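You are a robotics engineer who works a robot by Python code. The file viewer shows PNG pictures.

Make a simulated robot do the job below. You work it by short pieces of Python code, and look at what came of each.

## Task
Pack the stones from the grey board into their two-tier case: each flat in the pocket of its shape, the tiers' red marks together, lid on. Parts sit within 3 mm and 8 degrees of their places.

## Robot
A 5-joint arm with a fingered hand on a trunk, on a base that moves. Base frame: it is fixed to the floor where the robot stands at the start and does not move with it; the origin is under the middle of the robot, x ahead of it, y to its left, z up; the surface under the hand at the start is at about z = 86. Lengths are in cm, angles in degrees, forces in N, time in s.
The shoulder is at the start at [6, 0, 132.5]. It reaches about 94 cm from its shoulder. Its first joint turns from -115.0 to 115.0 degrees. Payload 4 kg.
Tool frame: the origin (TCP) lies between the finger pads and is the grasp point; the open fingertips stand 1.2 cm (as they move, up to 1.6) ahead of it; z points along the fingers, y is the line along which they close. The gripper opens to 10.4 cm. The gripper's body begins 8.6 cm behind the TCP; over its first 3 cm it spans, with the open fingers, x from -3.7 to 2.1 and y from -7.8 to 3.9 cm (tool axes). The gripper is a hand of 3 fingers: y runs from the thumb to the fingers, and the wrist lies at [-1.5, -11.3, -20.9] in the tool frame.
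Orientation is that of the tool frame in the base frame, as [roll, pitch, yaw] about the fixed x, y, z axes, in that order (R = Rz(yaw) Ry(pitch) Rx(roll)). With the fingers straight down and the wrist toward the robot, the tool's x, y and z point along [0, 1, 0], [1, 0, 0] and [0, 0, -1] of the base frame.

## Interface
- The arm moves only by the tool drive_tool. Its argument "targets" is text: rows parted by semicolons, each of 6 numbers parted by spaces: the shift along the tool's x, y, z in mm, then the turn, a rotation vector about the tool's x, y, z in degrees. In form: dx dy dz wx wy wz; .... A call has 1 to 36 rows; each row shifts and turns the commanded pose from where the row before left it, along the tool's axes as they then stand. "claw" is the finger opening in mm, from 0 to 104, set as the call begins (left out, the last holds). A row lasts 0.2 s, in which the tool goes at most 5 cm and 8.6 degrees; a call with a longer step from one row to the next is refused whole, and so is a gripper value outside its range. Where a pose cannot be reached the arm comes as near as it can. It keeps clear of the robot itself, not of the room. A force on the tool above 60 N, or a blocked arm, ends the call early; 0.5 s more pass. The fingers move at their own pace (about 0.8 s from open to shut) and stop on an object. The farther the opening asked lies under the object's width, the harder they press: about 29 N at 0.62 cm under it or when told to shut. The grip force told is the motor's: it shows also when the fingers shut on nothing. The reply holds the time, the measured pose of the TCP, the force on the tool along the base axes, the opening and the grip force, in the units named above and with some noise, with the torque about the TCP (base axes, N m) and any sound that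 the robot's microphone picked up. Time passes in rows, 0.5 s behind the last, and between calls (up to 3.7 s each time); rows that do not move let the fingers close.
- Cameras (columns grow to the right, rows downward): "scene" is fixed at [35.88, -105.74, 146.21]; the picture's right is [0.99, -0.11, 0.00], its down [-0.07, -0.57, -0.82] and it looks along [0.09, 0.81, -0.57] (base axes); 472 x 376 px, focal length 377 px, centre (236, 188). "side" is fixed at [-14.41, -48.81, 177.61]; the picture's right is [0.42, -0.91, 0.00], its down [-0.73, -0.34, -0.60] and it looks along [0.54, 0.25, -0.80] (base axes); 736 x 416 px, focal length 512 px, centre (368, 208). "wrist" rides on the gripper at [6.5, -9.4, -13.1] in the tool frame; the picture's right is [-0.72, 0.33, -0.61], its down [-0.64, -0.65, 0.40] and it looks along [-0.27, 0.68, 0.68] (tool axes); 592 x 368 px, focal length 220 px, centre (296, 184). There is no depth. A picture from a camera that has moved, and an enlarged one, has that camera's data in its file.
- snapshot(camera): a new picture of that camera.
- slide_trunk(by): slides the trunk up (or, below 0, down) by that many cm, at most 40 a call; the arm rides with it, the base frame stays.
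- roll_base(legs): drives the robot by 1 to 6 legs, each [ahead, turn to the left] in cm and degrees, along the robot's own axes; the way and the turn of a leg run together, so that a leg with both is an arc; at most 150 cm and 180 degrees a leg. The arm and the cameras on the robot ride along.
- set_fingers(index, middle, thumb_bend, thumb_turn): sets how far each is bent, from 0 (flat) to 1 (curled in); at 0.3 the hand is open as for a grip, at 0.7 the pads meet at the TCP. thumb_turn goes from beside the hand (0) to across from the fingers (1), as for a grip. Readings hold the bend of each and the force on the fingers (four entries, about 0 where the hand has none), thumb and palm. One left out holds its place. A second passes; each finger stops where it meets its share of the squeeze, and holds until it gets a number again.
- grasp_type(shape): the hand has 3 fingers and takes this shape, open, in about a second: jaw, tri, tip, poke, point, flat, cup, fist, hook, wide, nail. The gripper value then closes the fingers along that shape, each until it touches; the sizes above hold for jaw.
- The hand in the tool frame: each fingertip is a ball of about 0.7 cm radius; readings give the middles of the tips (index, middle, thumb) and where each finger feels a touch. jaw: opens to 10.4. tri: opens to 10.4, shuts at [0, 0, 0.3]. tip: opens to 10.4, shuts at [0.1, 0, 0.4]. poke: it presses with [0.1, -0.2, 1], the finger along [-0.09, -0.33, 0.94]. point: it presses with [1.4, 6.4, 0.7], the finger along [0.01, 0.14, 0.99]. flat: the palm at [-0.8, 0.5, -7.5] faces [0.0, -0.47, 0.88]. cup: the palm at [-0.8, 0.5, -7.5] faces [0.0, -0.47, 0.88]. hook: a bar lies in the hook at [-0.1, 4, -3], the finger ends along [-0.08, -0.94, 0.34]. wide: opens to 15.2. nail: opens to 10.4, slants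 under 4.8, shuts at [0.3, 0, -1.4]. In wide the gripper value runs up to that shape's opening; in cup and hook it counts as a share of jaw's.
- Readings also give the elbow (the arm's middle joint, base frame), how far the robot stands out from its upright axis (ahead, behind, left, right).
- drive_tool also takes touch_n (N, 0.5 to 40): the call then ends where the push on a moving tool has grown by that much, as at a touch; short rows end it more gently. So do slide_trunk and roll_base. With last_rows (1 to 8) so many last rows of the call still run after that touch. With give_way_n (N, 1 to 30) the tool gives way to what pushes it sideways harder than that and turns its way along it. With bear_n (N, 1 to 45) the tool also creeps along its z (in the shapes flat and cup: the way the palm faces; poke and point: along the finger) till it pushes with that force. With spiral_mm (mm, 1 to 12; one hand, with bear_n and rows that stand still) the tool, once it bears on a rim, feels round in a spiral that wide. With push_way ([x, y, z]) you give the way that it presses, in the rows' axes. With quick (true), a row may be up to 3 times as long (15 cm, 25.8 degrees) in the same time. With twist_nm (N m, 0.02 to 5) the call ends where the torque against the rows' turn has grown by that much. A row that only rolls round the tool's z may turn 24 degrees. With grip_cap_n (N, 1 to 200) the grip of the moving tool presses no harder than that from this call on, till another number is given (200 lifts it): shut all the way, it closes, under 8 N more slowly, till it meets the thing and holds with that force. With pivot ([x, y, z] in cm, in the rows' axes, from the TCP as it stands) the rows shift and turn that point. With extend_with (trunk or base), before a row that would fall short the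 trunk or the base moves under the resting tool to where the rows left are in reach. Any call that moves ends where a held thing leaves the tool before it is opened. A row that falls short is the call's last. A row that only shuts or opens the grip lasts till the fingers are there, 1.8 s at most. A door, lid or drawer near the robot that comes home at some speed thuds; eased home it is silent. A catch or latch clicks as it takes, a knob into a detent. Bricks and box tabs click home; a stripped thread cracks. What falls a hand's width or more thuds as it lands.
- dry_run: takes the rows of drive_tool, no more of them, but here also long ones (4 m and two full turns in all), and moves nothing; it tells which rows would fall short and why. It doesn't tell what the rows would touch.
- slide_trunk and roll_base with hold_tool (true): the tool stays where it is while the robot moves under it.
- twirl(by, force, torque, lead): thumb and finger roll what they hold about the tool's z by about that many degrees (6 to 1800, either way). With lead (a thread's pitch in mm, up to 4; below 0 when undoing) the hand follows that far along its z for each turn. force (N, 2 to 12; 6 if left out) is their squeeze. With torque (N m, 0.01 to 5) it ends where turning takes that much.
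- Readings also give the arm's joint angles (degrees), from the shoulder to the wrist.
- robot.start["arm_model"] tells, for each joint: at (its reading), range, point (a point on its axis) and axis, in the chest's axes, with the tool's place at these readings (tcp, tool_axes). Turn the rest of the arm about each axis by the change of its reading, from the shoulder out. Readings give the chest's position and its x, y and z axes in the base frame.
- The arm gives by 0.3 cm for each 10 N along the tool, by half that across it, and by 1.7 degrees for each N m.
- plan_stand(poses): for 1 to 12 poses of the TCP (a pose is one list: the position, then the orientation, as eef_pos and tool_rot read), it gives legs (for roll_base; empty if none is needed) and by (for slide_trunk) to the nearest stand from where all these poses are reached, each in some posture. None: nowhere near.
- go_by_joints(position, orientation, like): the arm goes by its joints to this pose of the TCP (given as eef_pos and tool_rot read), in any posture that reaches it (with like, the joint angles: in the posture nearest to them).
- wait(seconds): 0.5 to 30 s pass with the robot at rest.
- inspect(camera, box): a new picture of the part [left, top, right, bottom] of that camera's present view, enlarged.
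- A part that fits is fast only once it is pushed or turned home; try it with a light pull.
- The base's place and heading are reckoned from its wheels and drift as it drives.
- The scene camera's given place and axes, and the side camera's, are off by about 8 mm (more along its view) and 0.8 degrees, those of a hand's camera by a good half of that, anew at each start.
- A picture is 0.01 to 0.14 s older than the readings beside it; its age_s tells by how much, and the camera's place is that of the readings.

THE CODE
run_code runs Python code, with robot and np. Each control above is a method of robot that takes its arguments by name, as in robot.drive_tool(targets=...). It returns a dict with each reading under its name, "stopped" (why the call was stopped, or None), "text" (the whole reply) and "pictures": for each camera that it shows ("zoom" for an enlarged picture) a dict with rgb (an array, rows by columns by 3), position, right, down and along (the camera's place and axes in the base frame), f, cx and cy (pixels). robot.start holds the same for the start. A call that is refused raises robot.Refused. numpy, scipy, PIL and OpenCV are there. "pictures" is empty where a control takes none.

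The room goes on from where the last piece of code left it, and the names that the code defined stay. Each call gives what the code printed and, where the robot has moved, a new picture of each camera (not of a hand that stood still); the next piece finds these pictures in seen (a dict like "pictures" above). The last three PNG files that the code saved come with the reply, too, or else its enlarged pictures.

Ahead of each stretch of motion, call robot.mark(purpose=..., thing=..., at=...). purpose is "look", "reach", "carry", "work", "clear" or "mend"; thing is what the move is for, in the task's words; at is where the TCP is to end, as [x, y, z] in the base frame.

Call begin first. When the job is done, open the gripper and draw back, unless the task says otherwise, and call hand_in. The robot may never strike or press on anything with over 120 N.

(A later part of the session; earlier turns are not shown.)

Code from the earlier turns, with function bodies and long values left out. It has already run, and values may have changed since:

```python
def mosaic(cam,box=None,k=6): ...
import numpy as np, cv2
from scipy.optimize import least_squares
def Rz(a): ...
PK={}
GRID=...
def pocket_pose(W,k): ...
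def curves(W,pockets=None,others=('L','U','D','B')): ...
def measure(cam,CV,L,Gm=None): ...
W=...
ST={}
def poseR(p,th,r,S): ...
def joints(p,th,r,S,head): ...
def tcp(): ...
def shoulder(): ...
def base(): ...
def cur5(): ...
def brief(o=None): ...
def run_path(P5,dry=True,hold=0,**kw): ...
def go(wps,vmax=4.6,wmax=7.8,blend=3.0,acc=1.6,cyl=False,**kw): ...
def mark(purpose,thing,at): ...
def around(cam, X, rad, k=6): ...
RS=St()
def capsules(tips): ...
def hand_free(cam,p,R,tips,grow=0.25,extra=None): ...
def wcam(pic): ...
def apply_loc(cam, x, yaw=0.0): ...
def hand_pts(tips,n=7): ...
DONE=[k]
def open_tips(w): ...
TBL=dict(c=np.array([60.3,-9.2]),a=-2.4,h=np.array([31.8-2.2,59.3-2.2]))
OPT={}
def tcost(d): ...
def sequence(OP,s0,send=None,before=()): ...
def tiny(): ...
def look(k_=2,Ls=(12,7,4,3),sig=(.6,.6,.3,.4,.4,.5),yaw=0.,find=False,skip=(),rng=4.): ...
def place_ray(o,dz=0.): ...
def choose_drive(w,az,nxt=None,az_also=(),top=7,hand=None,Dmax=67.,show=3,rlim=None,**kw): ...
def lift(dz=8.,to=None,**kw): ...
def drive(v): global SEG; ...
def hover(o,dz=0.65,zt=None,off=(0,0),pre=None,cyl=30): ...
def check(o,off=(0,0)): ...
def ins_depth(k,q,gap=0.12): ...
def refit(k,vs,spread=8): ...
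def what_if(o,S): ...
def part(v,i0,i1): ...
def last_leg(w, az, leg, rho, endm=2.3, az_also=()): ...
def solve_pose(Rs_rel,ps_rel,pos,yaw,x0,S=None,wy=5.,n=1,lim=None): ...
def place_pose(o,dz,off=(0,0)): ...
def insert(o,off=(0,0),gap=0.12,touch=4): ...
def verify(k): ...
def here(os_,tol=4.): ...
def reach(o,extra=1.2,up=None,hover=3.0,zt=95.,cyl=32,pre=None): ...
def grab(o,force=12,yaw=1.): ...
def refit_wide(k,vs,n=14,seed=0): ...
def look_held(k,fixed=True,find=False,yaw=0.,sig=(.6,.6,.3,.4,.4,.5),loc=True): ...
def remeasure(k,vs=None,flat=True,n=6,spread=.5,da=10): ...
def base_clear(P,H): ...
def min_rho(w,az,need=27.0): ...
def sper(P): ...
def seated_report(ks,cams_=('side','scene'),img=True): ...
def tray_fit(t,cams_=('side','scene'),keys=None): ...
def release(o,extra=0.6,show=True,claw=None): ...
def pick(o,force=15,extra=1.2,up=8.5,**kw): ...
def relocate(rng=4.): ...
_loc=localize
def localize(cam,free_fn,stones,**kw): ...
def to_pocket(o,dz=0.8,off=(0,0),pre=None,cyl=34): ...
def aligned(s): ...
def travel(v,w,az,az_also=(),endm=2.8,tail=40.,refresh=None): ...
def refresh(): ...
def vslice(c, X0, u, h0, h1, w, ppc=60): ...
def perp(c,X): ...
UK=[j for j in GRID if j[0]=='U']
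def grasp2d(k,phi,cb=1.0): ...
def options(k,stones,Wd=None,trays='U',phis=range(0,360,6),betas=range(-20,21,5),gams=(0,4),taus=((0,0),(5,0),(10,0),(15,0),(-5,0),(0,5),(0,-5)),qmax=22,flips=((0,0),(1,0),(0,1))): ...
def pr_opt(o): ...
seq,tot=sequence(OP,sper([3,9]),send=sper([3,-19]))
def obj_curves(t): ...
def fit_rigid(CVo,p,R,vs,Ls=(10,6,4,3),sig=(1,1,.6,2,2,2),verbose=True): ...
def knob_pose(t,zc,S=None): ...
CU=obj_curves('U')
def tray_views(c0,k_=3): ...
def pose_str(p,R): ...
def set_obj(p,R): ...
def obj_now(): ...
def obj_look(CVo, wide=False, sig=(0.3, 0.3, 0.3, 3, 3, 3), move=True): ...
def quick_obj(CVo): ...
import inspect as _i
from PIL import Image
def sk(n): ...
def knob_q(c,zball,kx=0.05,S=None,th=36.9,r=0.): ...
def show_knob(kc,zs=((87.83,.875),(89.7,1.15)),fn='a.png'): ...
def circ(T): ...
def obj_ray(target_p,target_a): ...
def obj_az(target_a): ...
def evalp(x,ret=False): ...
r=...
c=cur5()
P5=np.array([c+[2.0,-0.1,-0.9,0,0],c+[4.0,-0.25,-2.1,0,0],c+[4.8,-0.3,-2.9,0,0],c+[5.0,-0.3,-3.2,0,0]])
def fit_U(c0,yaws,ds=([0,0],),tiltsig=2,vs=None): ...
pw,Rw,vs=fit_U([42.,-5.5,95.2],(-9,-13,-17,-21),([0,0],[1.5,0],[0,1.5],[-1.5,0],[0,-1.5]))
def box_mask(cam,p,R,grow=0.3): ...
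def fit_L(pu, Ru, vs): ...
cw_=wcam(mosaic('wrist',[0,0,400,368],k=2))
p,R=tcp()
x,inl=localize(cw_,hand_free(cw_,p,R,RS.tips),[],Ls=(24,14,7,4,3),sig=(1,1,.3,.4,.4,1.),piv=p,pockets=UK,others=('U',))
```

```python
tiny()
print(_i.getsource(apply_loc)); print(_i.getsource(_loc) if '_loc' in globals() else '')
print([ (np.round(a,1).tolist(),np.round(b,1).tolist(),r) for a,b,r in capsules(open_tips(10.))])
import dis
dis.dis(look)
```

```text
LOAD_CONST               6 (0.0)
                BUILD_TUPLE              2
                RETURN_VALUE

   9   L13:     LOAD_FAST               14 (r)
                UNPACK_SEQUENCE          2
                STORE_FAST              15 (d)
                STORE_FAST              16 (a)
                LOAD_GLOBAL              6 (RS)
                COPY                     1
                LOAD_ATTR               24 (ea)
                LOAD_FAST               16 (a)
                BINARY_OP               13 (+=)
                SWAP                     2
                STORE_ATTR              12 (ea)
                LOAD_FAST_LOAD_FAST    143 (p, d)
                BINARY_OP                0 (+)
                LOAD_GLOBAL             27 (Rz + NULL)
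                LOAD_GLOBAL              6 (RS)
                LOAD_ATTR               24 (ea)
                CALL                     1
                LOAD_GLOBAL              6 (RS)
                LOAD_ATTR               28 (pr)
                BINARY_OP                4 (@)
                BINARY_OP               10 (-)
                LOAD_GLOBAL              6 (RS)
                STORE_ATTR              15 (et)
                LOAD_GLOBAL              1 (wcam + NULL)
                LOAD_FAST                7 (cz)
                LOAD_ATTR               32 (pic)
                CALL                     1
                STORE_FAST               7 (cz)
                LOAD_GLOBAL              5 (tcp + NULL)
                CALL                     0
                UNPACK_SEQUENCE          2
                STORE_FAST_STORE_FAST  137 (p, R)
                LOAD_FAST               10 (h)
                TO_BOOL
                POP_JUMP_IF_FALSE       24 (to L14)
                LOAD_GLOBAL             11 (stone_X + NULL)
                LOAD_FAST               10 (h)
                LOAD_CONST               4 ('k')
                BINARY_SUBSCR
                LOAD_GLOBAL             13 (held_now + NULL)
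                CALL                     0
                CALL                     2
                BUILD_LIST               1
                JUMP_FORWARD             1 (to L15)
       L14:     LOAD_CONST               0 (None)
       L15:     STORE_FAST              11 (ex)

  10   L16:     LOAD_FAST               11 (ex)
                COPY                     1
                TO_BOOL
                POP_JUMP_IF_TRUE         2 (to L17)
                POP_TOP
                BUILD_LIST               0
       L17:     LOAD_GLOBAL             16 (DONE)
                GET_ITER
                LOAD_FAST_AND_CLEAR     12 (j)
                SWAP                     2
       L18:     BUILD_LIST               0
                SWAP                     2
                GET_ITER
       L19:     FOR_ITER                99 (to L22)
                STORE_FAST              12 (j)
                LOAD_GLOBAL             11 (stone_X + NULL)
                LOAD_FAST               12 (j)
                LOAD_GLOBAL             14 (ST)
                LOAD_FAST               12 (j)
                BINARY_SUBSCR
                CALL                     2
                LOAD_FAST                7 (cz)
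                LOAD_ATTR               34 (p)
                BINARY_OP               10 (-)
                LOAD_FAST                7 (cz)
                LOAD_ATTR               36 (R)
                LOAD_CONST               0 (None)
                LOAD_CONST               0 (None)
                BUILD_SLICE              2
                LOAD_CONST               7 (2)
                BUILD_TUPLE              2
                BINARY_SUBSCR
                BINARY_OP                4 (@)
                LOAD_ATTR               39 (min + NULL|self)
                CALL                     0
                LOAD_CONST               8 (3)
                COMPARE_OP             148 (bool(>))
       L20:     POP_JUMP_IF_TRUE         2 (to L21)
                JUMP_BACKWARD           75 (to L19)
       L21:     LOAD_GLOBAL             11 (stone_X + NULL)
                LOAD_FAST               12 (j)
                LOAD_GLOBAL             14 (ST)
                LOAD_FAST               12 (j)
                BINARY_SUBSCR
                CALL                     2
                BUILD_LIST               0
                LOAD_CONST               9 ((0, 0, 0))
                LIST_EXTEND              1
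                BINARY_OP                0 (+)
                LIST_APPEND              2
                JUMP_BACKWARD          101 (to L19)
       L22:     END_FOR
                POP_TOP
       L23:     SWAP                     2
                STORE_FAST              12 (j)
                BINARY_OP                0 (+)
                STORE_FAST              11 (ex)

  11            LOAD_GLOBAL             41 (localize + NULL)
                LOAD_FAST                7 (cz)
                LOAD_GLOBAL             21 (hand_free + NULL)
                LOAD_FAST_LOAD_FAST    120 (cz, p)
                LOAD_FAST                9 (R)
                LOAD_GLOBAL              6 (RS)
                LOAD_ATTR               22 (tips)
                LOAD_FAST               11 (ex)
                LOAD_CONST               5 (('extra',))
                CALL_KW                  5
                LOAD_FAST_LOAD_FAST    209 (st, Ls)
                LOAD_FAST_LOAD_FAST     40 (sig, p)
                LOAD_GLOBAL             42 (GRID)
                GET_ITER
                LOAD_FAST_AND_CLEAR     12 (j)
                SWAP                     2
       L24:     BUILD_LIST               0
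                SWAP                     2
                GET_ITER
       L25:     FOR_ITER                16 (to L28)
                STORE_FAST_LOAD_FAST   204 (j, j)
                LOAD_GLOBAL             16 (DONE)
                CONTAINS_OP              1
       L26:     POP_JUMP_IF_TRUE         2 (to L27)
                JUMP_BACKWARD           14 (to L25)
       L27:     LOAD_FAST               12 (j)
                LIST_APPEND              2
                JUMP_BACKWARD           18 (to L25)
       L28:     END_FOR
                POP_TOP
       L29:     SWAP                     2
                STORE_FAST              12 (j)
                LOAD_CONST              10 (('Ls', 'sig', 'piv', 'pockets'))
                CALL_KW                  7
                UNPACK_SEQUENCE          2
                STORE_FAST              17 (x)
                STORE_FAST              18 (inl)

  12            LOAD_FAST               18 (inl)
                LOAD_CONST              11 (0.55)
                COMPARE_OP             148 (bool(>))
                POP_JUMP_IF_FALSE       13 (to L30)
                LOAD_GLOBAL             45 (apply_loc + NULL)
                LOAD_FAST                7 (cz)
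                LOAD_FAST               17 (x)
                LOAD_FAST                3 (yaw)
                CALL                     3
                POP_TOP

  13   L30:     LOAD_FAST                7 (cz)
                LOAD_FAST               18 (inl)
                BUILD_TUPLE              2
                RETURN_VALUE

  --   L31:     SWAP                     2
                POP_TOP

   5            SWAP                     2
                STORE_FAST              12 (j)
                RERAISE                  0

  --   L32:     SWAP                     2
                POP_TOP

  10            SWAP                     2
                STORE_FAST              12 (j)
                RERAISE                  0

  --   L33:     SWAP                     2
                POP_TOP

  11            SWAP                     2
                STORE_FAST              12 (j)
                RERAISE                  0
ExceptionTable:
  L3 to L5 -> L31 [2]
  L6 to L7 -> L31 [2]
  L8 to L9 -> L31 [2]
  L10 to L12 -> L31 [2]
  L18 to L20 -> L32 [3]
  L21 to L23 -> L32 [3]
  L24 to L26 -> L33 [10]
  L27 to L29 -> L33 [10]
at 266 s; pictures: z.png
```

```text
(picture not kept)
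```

```python
tiny()
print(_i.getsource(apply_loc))
print([ (np.round(a,1).tolist(),np.round(b,1).tolist(),r) for a,b,r in capsules(open_tips(10.))])
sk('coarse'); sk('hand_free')
import io,contextlib
f_=io.StringIO()
with contextlib.redirect_stdout(f_): dis.dis(look)
s_=f_.getvalue(); i0=s_.find('\n   5 '); print(' '.join(s_[i0:s_.find('L13:')].split())[:3500])
```

```text
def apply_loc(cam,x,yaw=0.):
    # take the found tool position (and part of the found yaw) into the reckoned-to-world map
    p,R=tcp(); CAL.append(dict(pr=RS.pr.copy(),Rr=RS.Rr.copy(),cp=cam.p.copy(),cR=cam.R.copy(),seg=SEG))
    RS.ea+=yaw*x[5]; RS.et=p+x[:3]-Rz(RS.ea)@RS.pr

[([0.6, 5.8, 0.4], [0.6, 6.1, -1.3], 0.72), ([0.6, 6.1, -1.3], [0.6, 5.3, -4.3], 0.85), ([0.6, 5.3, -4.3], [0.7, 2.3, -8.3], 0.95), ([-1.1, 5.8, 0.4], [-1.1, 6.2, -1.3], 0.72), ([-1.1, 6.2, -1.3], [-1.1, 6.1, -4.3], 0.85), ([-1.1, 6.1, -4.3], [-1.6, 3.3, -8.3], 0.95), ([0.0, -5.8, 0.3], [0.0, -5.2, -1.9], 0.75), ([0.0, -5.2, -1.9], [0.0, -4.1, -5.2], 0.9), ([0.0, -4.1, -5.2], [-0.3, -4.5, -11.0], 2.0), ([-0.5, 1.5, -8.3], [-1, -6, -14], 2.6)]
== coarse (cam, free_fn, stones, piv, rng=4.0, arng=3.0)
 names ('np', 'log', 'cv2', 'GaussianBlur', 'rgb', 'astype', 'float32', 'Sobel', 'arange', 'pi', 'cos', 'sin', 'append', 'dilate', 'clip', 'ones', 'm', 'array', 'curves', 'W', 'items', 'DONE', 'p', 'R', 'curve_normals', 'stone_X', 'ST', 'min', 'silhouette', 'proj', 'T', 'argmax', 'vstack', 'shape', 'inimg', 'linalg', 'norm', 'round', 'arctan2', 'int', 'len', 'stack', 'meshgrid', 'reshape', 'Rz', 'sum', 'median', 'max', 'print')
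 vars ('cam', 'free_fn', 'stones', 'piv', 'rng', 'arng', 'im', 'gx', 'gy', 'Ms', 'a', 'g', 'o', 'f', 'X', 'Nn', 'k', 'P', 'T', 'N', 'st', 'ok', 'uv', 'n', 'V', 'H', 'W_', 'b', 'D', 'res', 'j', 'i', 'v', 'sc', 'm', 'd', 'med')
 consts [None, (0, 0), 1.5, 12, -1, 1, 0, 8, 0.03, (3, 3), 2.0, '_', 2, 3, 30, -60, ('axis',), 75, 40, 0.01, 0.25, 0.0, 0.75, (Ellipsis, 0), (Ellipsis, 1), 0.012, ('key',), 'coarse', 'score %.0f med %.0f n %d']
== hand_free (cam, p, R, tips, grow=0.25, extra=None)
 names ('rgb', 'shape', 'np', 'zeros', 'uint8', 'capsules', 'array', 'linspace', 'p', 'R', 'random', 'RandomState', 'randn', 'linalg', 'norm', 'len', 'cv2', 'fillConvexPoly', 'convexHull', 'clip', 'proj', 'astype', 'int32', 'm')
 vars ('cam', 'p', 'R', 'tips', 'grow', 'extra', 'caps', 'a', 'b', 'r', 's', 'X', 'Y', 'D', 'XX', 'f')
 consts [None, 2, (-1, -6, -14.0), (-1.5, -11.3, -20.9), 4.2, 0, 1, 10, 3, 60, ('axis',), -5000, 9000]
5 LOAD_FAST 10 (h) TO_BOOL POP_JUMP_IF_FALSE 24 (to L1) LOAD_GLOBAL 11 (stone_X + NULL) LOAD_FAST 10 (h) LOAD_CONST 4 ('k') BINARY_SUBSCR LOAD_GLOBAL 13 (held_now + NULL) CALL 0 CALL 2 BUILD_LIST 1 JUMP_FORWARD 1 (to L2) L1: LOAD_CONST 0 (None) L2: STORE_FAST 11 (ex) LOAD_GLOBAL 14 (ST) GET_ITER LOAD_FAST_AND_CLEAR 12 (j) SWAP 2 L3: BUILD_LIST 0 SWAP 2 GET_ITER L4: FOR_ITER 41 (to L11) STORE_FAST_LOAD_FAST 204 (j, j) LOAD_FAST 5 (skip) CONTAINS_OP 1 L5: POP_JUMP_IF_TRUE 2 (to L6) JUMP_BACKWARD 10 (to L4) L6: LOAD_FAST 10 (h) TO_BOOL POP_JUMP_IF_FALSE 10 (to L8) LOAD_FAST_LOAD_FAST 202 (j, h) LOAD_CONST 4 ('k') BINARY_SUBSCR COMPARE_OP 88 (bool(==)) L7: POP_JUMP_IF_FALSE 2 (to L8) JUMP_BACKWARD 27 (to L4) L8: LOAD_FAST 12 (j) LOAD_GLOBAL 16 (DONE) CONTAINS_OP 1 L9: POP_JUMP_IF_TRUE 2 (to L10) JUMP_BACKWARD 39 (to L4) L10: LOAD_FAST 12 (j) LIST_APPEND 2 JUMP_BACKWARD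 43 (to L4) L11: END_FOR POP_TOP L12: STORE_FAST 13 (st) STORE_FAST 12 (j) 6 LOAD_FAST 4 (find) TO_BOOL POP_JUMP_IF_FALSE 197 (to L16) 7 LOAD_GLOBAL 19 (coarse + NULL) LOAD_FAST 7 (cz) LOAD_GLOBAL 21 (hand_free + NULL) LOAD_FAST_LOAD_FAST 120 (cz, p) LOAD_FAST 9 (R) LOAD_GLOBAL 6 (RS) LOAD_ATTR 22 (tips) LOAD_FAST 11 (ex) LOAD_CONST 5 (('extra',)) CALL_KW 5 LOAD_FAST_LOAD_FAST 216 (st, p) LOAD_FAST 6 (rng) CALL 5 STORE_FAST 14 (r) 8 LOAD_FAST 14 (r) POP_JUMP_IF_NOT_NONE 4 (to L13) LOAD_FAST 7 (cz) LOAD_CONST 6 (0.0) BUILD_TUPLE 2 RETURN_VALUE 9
at 266 s; pictures: z.png
```

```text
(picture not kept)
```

```python
tiny()
BK=dict(ST={k:dict(v) for k,v in ST.items()},DONE=list(DONE),GRID=dict(GRID) if isinstance(GRID,dict) else list(GRID))
print(type(GRID))
for k in [k for k in ST if k[0]=='L']: del ST[k]
DONE.clear()
if isinstance(GRID,dict):
    for k in [k for k in GRID if k[0]=='L']: del GRID[k]
_curves0=curves
def curves(W,pockets=None,others=('U','D','B')):
    if tuple(others)!=('L',): others=tuple(t for t in others if t!='L')
    return _curves0(W,pockets,others)
cz,inl=look(yaw=1.,Ls=(20,12,7,4,3)); print(inl,RS.locn,RS.locsd,base())
Lc=np.array([W['Lx'],W['Ly']]); RL=Rz(W['La'])[:2,:2]
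def rel_U(): return np.r_[(np.array([W['Ux'],W['Uy']])-Lc)@RL,W['Ua']-W['La']]
def wall_d(q,tips,rel,zrim):
    # distances of the hand to the upper tier's four inner walls (+x,-x,+y,-y)
    R=poseR(q[:3],q[3],q[4],shoulder())[0]; P,rr=hand_pts(tips,n=15); X=q[:3]+P@R.T
    Y=((X[:,:2]-Lc)@RL-rel[:2])@Rz(rel[2])[:2,:2]; dz=np.maximum(0,X[:,2]-zrim); ix,iy=W['hx']-W['wall'],W['hy']-W['wall']
    out=[]
    for h in (ix-Y[:,0],ix+Y[:,0],iy-Y[:,1],iy+Y[:,1]):
        d=np.where(dz>0,np.hypot(np.maximum(h,0),dz),h)-rr; out.append(d.min())
    return np.array(out)
def corner_q(rel,gx,gy,tips,z=94.45,th=38.,zrim=95.2):
    def f(x):
        d=wall_d(np.r_[x,z,th,0],tips,rel,zrim); return [d[0]-gx,d[3]-gy]
    A=Lc+RL@(rel[:2]+Rz(rel[2])[:2,:2]@[9.,-14.5]); u=A-shoulder()[:2]; u/=np.linalg.norm(u)
    so=least_squares(f,A-6*u); return np.r_[so.x,z,th,0]
T=open_tips(10.); r0=rel_U(); print(r0)
for rel in (r0,np.zeros(3)):
    q=corner_q(rel,0,0.1,T); print(q.round(2),{k:round(float(v),1) for k,v in joints(q[:3],q[3],q[4],shoulder(),base()[2]).items()},(q[:3]+T@poseR(q[:3],q[3],q[4],shoulder())[0].T).round(2).tolist())
```

```text
<class 'dict'>
0.9205298013245033 906 0.01 [ 1.16 43.11 44.96]
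[ -3.9    2.34 -14.53]
[ 44.19 -17.34  94.45  38.     0.  ] {'q1': 105.2, 'q2': 63.6, 'q4': 59.9, 'q6': 18.5, 'q7': 0.0, 'D': 63.9} [[47.61, -22.07, 94.15], [46.13, -22.92, 94.15], [41.31, -12.31, 94.03]]
[ 51.77 -18.28  94.45  38.     0.  ] {'q1': 100.8, 'q2': 77.7, 'q4': 31.9, 'q6': 32.5, 'q7': 0.0, 'D': 68.8} [[55.53, -22.74, 94.15], [54.13, -23.7, 94.15], [48.52, -13.49, 94.03]]
at 266 s; pictures: z.png
```

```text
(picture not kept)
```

```python
tiny()
Cc=np.array([7.2,16.5])
def rel_at(d,r0=r0,Cc=Cc): return np.r_[Cc+Rz(d-r0[2])[:2,:2]@(r0[:2]-Cc),d]
q0=corner_q(r0,0.35,0.3,T,z=94.3); c=cur5(); mid=(c+q0)/2; mid[2]=95.9
mark('mend','upper tier',q0[:3])
r=go([mid,q0],vmax=2.5,acc=0.9,blend=2.0,claw=100); RS.claw=100; brief(); print(RS.tips.tolist())
cz,inl=look(yaw=1.); print(inl, wall_d(cur5(),RS.tips,r0,95.2).round(2))
def meas_U(guess,zr=None):
    c=np.r_[Lc+RL@guess[:2],W['Uz'] if zr is None else zr]
    pw,Rw,vs=fit_U(c,(guess[2]-1.5,guess[2],guess[2]+1.5),([0,0],[.8,0],[-.8,0]))
    W.update(Ux=pw[0],Uy=pw[1],Ua=np.degrees(np.arctan2(Rw[1,0],Rw[0,0])),Uz=pw[2],Uin=pw[2]-3.19)
    X=np.array([[sx*11.3,sy*16.77,-4.97] for sx,sy in ((1,-1),(1,1),(-1,1),(-1,-1))])@Rw.T+pw
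    print('plug corners (+-,++,-+,--) off',np.c_[(X[:,:2]-Lc)@RL-[[11.3,-16.77],[11.3,16.77],[-11.3,16.77],[-11.3,-16.77]],X[:,2]-90.23].round(2).tolist())
    Image.fromarray(vs[0].rgb).save('a.png'); Image.fromarray(vs[1].rgb).save('b.png'); return pw,Rw,vs
if inl>0.8:
    wps=[corner_q(rel_at(d),0,0.15,RS.tips,z=94.3,th=th) for d,th in ((-14.,38),(-10,39),(-6,40))]
    mark('work','upper tier',wps[-1][:3])
    r=go(wps,vmax=0.5,acc=0.3,blend=0.5,touch_n=6); brief()
    pw,Rw,vs=meas_U(rel_at(-6.5)); fit_L(pw,Rw,vs)
tiny()
```

```text
t 267.7 stop: None | tcp [ 44.04 -16.95  94.18] th,r [37.5  0. ] yaw_y -60.3 F [0.0, -0.8, -0.1] w 9.69 grip 0.0 ff [0.0, 0.0, 0.0, 0.0, 0.1, 0.0] base [ 1.3 43.  45. ] Sz 119.9
[[0.58, 5.6, 0.35], [-1.14, 5.68, 0.43], [0.01, -5.77, 0.12]]
0.9423347398030942 [ 0.18 12.19 22.99  0.24]
t 270.4 stop: None | tcp [ 48.53 -18.33  94.25] th,r [40.3  0. ] yaw_y -57.9 F [-1.4, 0.8, 0.4] w 9.58 grip 0.1 ff [1.7, 0.1, 0.0, 0.0, 0.0, 0.0] base [ 1.2 43.  45. ] Sz 120.0
rigid [ 0.  0. -0.  0. -0.  0.] [(889, 0.99), (726, 0.99)]
p [43.92 -6.36 95.19] tilt [0.81 1.63] yaw-to-lower -6.64 rel [-1.65  1.02  0.67] 1599
plug corners (+-,++,-+,--) off [[-3.82, -0.1, -0.54], [0.07, -0.33, -0.16], [0.23, 2.28, 0.51], [-3.65, 2.51, 0.14]]
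lower moved [0.01 0.01 0.02] 117 inl 0.79
at 270 s; pictures: scene, wrist, side, a.png, b.png, z.png
```

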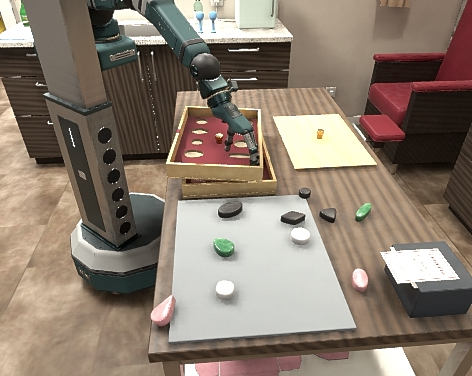

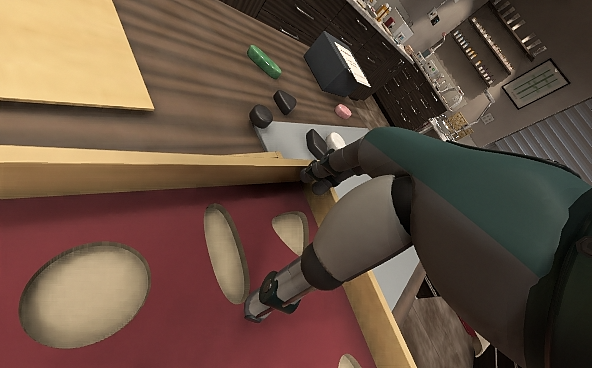

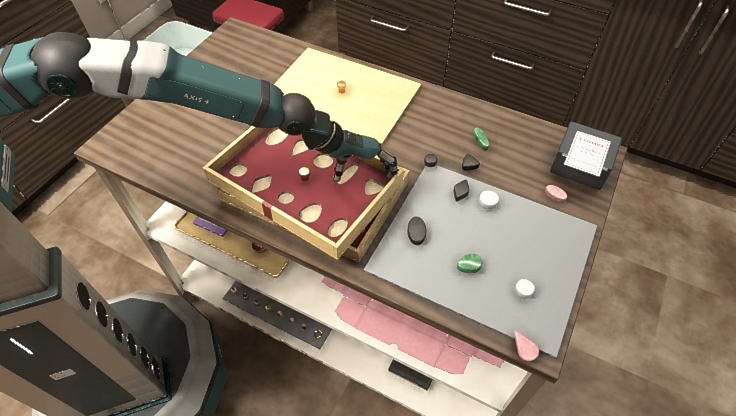

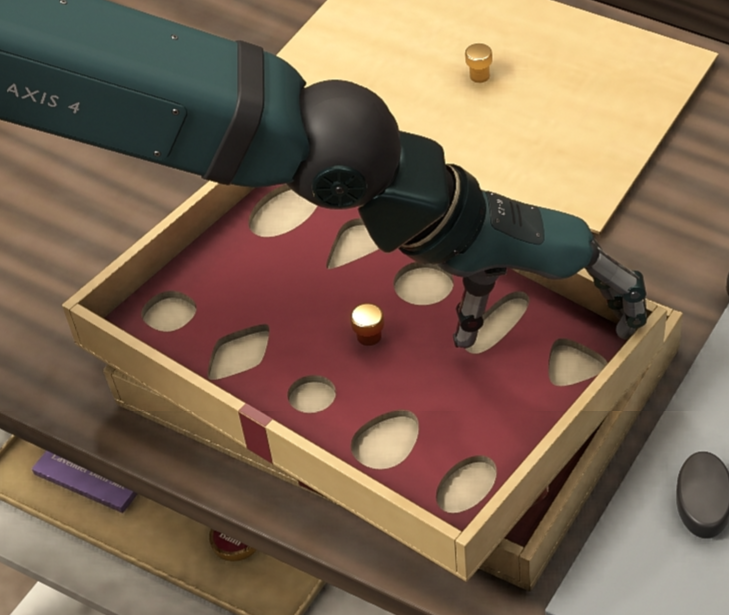

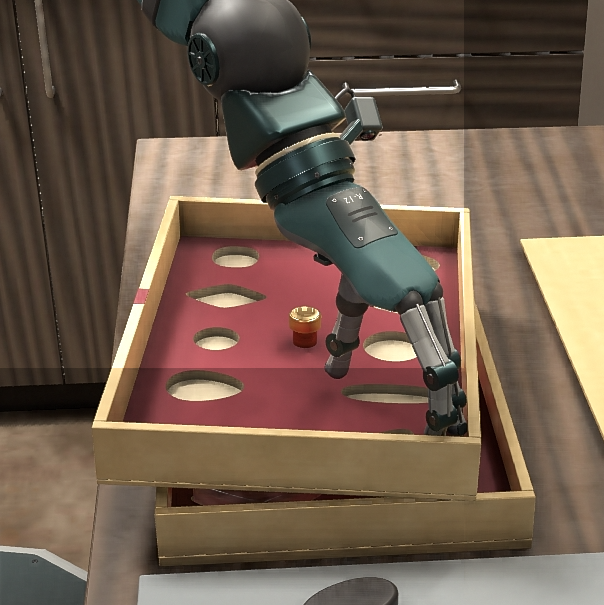

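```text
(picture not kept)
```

```python
tiny()
r1=rel_U(); c=cur5(); qn=corner_q(r1,0,0.15,RS.tips,z=c[2],th=c[3]); lag=c[:2]-qn[:2]; print('lag',lag.round(2))
wps=[]
for f,th,z in ((.5,41.5,94.25),(1,43.,94.15)):
    rel=r1*(1-f); q=corner_q(rel,0,0.15,RS.tips,z=z,th=th,zrim=95.0-.3*f); q[:2]+=RL@[max(0,(lag@RL)[0])+0.1*f,0]; wps.append(q)
print(np.round(wps,2),joints(q[:3],q[3],q[4],shoulder(),base()[2])['D'],(q[:3]+RS.tips@poseR(q[:3],q[3],q[4],shoulder())[0].T).round(2).tolist())
mark('work','upper tier',q[:3])
r=go(wps,vmax=0.45,acc=0.2,blend=0.5,touch_n=4); brief(); print(r['text'][-200:])
pw,Rw,vs=meas_U(np.array([-.1,.1,-.4]),94.7); fit_L(pw,Rw,vs)
tiny()
```

```text
lag [ 0.01 -0.29]
[[ 50.28 -18.3   94.25  41.5    0.  ]
 [ 51.99 -18.45  94.15  43.     0.  ]] 67.29126311074822 [[55.74, -22.96, 94.45], [54.25, -23.8, 94.32], [48.77, -13.72, 93.31]]
t 272.9 stop: None | tcp [ 52.07 -18.28  94.16] th,r [43.  -0.2] yaw_y -55.5 F [-0.3, 0.2, -0.1] w 9.53 grip 0.0 ff [1.0, 0.0, 0.0, 0.0, 0.0, 0.0] base [ 1.2 43.  45. ] Sz 119.9
ot x, y, heading: [3.06, 40.14, 39.5]
stands out: [28.6, 28.6, 32.6, 86.3]
chest position: [2.83, 40.11, 119.93]
chest axes: [[0.7736, 0.6337, 0.0001], [-0.6337, 0.7736, 0.0], [-0.0001, -0.0001, 1.0]]
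rigid [ 0.  0.  0.  0. -0.  0.] [(1023, 0.99), (700, 0.98)]
p [45.61 -7.52 94.62] tilt [-0.04  0.08] yaw-to-lower 0.02 rel [ 0.08 -0.08  0.1 ] 1699
plug corners (+-,++,-+,--) off [[0.08, -0.08, -0.59], [0.07, -0.08, -0.61], [0.07, -0.09, -0.58], [0.08, -0.09, -0.55]]
lower moved [-1.11 -0.73 -0.05] 31 inl 0.74
at 273 s; pictures: scene, wrist, side, a.png, b.png, z.png
```

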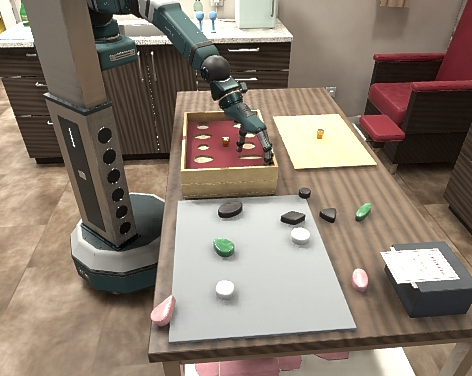

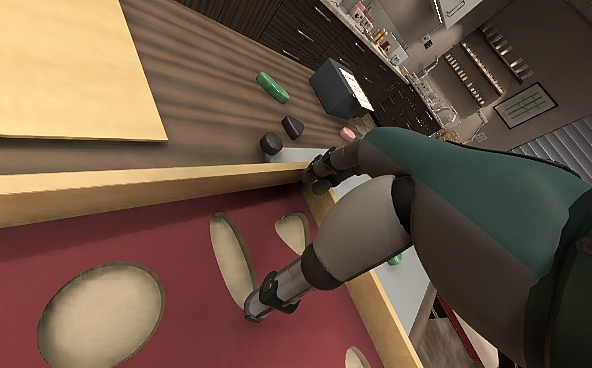

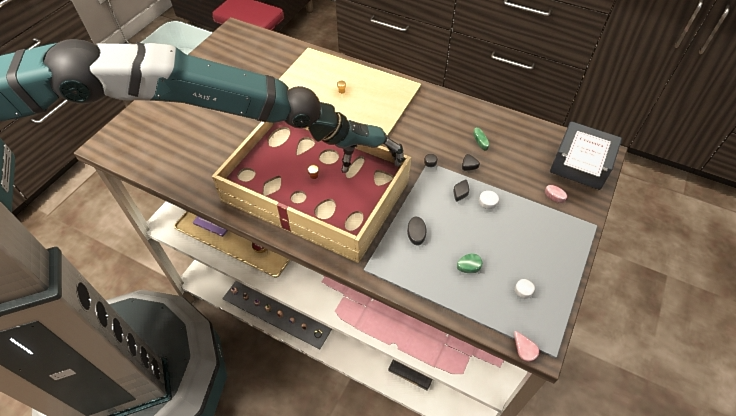

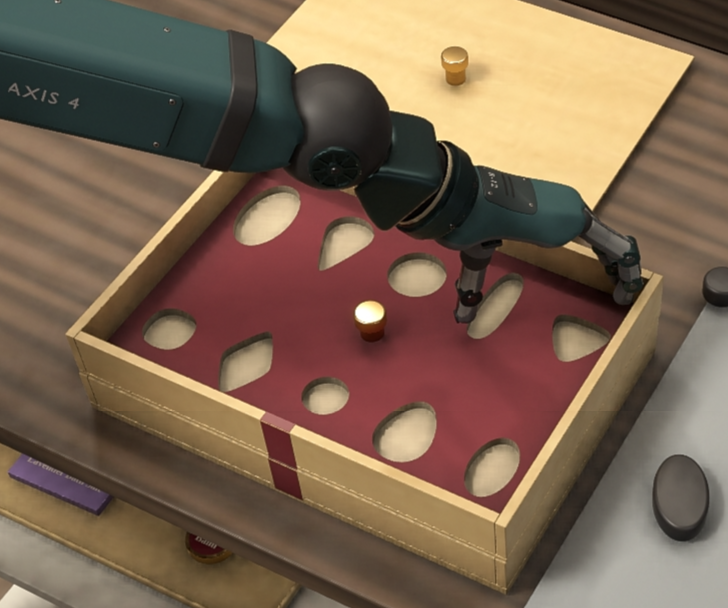

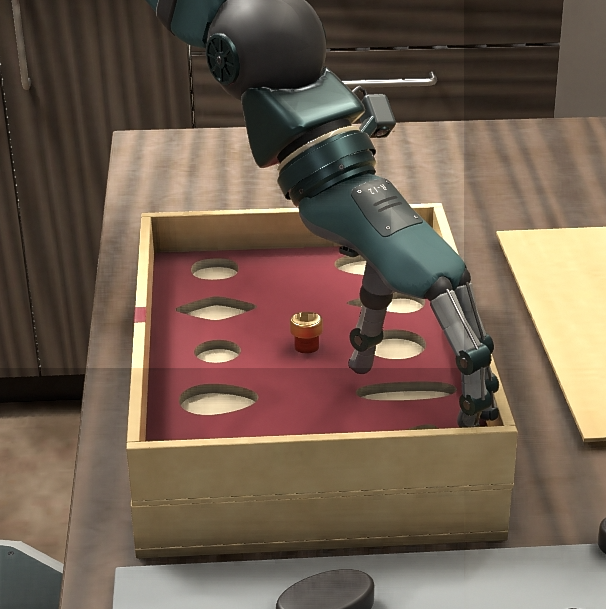

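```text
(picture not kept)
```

```python
tiny()
W.update(Uz=pw[2],Uin=pw[2]-3.19)
Wx=tray_fit('U',keys=['Ux','Uy','Ua','Uz','Uin']); W.update(Wx); print({k:round(float(W[k]),2) for k in ['Ux','Uy','Ua','Uz','Uin']})
a=around('side',np.array([33.5,-7.,90.5]),7,k=6); b=around('scene',np.array([44.8,-25.1,90.5]),13,k=6)
h=560; Image.fromarray(np.hstack([cv2.resize(x.rgb,(int(x.rgb.shape[1]*h/x.rgb.shape[0]),h)) for x in (a,b)])).save('a.png')
print(type(seq),len(seq))
np.set_printoptions(precision=2,suppress=True,linewidth=200)
s0=seq[0] if not isinstance(seq[0],(list,tuple)) else seq[0][0]
print(s0)
print({k:len(v) for k,v in OPT.items()})
print({k:(GRID[k],PK[k]['n'],round(ST[k]['c'],3)) for k in GRID})
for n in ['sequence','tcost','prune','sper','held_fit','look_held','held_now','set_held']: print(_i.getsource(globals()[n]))
```

```text
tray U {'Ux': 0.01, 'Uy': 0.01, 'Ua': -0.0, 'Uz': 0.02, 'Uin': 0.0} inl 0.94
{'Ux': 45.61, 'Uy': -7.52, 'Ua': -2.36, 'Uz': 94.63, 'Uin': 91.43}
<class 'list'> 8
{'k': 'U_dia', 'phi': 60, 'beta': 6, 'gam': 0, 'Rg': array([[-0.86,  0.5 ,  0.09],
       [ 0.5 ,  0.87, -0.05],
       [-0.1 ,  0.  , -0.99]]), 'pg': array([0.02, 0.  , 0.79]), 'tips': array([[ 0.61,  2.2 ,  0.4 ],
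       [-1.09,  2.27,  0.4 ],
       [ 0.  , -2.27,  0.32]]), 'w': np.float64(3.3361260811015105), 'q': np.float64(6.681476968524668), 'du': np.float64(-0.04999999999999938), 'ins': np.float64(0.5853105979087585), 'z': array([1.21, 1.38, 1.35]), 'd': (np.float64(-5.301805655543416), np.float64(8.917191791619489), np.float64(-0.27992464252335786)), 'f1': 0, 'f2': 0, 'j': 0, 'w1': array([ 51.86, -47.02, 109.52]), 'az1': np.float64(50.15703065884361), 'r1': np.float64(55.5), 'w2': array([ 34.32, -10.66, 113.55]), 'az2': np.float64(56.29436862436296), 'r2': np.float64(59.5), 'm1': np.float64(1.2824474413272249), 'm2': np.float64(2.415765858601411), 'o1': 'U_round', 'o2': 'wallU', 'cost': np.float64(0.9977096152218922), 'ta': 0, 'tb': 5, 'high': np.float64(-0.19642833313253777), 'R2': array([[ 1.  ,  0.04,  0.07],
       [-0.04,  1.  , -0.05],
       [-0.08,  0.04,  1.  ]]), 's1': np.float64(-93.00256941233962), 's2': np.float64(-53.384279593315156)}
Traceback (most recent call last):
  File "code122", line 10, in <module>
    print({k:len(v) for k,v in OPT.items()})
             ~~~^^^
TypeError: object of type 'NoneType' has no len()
at 273 s; pictures: z.png, a.png
```

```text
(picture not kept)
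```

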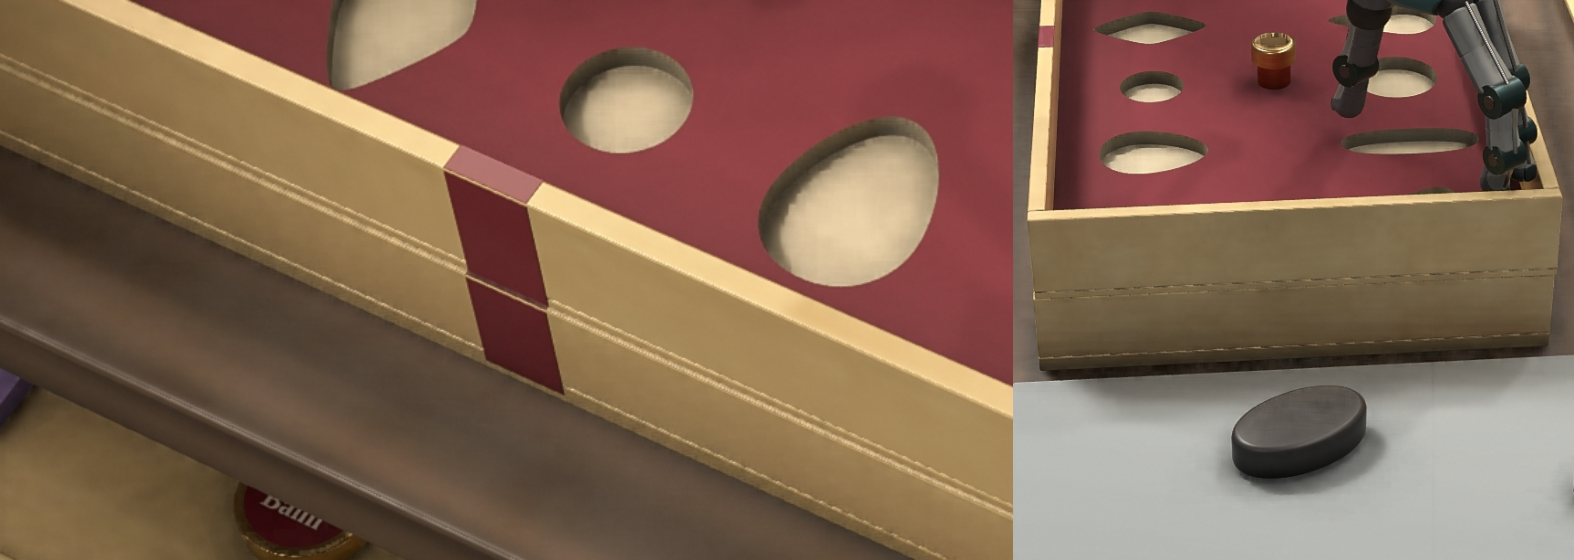

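```python
tiny()
print({k:(len(v) if v else None) for k,v in OPT.items()})
print({k:(GRID[k],PK[k]['n'],round(ST[k]['c'],3)) for k in GRID})
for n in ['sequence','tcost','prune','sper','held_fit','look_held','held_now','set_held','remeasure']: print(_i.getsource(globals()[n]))
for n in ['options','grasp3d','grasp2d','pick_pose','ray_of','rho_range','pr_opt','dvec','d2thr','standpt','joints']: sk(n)
```

```text
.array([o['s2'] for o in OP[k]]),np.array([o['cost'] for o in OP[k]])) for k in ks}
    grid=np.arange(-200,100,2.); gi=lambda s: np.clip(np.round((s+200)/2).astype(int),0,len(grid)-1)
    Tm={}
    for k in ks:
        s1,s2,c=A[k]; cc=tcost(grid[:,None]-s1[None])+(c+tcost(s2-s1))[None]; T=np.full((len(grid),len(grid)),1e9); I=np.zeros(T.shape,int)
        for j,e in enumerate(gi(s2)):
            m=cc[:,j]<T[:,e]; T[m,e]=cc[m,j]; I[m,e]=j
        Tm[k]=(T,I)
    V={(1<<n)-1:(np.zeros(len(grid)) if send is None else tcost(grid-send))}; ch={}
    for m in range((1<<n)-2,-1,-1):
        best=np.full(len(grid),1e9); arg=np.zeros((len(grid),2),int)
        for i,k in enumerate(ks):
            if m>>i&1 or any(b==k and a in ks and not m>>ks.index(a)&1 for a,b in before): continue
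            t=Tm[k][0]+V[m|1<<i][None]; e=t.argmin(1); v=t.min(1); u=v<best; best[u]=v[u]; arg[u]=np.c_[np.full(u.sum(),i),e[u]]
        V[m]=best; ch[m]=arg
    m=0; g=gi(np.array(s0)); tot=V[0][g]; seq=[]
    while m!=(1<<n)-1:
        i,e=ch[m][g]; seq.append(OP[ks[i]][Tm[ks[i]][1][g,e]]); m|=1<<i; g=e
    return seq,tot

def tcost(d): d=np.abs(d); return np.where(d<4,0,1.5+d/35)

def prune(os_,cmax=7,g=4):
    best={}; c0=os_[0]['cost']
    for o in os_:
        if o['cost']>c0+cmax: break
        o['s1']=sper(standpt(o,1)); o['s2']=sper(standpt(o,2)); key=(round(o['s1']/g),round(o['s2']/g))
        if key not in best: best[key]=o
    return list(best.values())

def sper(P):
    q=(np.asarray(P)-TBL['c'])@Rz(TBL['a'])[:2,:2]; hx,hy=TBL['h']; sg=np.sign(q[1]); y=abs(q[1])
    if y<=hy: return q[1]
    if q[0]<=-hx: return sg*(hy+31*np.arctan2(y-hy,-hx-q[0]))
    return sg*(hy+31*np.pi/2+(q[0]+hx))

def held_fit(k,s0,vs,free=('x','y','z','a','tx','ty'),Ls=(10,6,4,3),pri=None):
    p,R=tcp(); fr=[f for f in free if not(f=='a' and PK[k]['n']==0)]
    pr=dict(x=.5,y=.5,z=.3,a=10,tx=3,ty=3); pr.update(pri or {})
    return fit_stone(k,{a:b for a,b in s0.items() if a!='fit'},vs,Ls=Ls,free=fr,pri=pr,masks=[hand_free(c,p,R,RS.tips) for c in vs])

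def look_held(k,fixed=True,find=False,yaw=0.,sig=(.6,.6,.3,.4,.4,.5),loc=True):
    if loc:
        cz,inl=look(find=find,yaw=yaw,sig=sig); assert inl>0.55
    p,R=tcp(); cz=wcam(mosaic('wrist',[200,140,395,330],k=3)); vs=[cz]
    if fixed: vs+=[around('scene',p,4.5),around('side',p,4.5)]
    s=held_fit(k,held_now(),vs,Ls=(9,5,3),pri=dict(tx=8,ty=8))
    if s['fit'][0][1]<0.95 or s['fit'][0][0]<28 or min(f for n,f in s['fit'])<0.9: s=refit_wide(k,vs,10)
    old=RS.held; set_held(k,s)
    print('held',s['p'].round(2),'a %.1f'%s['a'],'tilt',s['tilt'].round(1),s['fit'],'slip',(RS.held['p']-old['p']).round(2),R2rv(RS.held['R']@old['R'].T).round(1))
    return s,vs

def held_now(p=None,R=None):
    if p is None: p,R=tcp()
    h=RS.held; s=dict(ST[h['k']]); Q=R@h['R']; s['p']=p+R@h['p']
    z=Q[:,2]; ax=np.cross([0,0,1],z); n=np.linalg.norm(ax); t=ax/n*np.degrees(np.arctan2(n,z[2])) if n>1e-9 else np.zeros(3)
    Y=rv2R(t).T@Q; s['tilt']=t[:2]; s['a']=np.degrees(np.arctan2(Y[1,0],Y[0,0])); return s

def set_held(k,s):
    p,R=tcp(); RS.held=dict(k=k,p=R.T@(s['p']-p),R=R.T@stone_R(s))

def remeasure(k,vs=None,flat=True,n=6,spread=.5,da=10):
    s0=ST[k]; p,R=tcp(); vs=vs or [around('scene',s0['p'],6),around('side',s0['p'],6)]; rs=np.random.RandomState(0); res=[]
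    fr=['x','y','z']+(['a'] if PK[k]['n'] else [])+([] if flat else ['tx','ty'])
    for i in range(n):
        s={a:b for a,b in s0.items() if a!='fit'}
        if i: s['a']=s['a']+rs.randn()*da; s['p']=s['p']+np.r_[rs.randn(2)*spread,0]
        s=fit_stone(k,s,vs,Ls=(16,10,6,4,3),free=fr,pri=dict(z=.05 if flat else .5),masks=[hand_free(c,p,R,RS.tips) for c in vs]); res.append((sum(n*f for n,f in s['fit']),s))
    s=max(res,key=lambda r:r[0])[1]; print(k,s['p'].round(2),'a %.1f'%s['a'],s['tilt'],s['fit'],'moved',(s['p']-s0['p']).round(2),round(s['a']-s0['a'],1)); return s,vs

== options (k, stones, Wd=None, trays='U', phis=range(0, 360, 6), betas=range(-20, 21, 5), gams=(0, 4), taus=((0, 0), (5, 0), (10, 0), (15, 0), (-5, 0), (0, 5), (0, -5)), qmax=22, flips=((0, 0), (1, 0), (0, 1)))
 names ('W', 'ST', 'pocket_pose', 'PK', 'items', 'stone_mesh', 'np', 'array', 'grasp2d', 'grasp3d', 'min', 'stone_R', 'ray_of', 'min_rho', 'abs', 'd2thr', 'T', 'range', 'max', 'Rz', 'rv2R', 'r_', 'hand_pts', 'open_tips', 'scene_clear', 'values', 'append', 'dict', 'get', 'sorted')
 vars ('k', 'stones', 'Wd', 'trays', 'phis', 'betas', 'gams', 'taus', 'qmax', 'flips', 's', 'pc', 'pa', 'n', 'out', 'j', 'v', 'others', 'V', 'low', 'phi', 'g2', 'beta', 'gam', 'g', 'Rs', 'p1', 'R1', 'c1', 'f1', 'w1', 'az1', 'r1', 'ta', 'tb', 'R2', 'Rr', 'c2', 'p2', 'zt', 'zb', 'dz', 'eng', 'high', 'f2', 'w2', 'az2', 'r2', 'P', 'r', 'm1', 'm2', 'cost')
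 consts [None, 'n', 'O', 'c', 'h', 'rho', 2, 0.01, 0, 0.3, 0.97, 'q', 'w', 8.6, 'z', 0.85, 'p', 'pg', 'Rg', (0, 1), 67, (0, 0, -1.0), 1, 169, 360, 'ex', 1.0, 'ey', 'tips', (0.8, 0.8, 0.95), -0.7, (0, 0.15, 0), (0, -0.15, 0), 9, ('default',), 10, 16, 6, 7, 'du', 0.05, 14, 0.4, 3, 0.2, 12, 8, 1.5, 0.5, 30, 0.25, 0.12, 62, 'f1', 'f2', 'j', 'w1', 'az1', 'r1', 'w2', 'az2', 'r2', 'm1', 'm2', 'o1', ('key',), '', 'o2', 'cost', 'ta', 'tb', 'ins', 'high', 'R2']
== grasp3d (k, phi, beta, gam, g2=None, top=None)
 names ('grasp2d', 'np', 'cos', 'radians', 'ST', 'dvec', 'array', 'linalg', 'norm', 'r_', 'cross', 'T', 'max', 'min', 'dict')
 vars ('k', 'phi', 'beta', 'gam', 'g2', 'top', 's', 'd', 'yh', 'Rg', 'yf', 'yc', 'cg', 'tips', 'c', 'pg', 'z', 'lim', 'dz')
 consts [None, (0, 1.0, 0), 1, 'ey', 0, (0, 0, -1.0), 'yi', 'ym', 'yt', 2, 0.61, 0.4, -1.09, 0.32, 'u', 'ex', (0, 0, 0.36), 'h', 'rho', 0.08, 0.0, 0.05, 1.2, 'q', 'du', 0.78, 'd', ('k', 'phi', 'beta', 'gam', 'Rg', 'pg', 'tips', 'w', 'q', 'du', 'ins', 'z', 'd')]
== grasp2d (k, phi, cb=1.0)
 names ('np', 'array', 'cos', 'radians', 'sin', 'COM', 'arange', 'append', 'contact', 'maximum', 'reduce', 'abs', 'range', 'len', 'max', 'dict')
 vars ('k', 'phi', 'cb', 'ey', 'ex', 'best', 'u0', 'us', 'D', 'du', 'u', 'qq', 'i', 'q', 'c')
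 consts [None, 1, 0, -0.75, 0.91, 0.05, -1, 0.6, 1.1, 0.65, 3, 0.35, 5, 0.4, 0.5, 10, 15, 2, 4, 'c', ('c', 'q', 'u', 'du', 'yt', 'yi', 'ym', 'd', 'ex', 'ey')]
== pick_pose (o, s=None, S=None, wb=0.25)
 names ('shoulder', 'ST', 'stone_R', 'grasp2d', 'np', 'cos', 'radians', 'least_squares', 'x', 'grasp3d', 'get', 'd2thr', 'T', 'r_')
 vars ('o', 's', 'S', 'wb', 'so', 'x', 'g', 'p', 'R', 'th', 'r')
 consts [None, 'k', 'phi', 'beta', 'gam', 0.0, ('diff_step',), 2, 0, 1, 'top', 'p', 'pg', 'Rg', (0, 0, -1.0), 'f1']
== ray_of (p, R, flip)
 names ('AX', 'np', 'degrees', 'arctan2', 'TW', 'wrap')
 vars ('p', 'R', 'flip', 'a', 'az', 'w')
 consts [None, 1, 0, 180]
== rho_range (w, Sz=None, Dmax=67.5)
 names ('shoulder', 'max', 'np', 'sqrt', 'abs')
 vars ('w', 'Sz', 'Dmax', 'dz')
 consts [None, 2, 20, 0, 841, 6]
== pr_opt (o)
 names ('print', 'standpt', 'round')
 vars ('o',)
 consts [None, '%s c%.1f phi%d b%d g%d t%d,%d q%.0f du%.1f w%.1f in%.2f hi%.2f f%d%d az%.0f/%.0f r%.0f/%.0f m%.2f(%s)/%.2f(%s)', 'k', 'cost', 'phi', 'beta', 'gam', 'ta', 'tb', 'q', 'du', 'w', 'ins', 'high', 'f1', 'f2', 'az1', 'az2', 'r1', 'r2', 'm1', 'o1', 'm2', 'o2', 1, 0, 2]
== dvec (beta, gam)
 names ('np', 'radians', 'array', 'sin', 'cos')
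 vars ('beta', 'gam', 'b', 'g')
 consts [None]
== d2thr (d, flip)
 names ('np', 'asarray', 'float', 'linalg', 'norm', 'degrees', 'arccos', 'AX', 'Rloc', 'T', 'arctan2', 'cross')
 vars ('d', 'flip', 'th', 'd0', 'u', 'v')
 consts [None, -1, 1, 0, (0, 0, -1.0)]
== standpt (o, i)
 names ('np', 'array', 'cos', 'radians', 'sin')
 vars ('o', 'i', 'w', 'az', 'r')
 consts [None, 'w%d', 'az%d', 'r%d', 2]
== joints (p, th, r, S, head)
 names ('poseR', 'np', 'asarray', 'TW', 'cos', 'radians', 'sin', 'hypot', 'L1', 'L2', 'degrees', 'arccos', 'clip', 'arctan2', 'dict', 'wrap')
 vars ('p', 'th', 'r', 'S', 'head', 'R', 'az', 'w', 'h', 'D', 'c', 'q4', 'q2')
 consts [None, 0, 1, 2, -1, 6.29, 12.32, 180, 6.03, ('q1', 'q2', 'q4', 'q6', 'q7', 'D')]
at 273 s; pictures: z.png
```

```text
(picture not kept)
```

```python
tiny()
print({k:(len(v) if v else None) for k,v in OPT.items() if k[0]=='U'})
print({k:(GRID[k],PK[k]['n'],round(float(ST[k]['c']),3),np.ptp(PK[k]['O'],axis=0).round(1).tolist(),round(float(pocket_pose(W,k)[1]),1)) for k in GRID})
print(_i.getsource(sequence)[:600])
for o_ in seq: pr_opt(o_)
for k in UK:
    s,vs=remeasure(k,flat=(k!='U_tear'),n=1)
print(TBL)
```

```text
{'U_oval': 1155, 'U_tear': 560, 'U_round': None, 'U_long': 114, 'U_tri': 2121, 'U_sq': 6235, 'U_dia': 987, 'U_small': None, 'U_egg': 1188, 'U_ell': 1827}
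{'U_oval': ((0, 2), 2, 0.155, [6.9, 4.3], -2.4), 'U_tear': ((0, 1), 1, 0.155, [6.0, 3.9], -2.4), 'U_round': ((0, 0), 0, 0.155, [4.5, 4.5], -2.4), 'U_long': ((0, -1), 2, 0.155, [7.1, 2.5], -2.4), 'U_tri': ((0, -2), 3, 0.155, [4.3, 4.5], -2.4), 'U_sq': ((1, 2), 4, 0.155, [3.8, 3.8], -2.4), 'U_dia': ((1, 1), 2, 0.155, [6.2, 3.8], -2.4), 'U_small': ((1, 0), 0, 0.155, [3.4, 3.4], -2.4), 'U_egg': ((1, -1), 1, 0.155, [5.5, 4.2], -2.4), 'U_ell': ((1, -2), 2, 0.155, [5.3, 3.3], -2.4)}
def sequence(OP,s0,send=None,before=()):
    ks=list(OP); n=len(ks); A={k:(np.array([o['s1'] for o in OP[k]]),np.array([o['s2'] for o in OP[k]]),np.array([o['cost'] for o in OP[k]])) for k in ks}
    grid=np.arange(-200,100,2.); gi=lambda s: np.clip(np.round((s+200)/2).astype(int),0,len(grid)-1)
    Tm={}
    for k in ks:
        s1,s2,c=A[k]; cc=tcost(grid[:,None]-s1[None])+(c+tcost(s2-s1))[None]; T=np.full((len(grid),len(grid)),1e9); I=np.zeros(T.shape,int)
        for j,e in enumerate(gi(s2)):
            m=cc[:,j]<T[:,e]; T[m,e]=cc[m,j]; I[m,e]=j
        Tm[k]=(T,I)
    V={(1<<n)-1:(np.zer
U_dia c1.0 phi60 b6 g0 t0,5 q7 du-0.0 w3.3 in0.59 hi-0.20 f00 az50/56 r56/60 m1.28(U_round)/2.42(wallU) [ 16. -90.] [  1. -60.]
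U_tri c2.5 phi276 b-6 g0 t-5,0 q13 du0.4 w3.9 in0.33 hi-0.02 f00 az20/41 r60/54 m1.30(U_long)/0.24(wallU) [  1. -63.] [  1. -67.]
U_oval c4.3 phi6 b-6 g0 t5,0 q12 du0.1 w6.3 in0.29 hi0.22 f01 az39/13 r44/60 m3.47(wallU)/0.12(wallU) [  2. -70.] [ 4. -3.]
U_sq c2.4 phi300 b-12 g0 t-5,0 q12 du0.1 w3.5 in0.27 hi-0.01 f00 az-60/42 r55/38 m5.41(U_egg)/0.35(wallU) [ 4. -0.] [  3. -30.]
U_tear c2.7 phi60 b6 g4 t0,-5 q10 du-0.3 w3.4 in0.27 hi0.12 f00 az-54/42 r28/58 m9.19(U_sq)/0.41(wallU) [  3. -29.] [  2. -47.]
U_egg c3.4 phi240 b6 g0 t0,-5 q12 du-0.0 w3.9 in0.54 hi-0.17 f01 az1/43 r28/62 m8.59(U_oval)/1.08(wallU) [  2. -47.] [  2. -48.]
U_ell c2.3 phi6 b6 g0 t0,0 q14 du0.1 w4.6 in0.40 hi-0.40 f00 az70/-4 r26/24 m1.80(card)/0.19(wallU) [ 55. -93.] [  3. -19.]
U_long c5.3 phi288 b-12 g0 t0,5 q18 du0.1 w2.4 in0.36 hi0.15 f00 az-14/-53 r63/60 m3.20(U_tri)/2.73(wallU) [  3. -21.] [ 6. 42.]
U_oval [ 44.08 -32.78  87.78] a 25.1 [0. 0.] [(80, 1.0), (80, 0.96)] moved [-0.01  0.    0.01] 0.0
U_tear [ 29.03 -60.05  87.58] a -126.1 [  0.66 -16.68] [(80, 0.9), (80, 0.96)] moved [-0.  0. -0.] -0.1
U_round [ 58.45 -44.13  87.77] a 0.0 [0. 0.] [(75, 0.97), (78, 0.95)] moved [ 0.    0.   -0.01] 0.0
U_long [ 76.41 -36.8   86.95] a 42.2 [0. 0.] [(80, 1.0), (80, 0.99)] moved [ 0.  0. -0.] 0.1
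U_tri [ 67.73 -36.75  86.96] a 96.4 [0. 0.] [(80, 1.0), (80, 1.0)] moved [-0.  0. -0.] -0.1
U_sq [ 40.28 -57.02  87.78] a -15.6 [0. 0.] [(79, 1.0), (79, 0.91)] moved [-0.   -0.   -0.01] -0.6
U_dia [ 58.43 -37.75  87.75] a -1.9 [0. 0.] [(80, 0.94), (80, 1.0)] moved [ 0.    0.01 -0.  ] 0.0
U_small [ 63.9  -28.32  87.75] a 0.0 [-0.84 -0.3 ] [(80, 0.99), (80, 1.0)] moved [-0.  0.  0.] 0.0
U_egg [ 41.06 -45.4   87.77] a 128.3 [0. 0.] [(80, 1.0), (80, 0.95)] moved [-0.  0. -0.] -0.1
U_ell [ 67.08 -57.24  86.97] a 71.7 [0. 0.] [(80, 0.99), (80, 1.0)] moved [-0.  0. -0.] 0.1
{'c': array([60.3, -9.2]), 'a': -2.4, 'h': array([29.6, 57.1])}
at 273 s; pictures: z.png
```

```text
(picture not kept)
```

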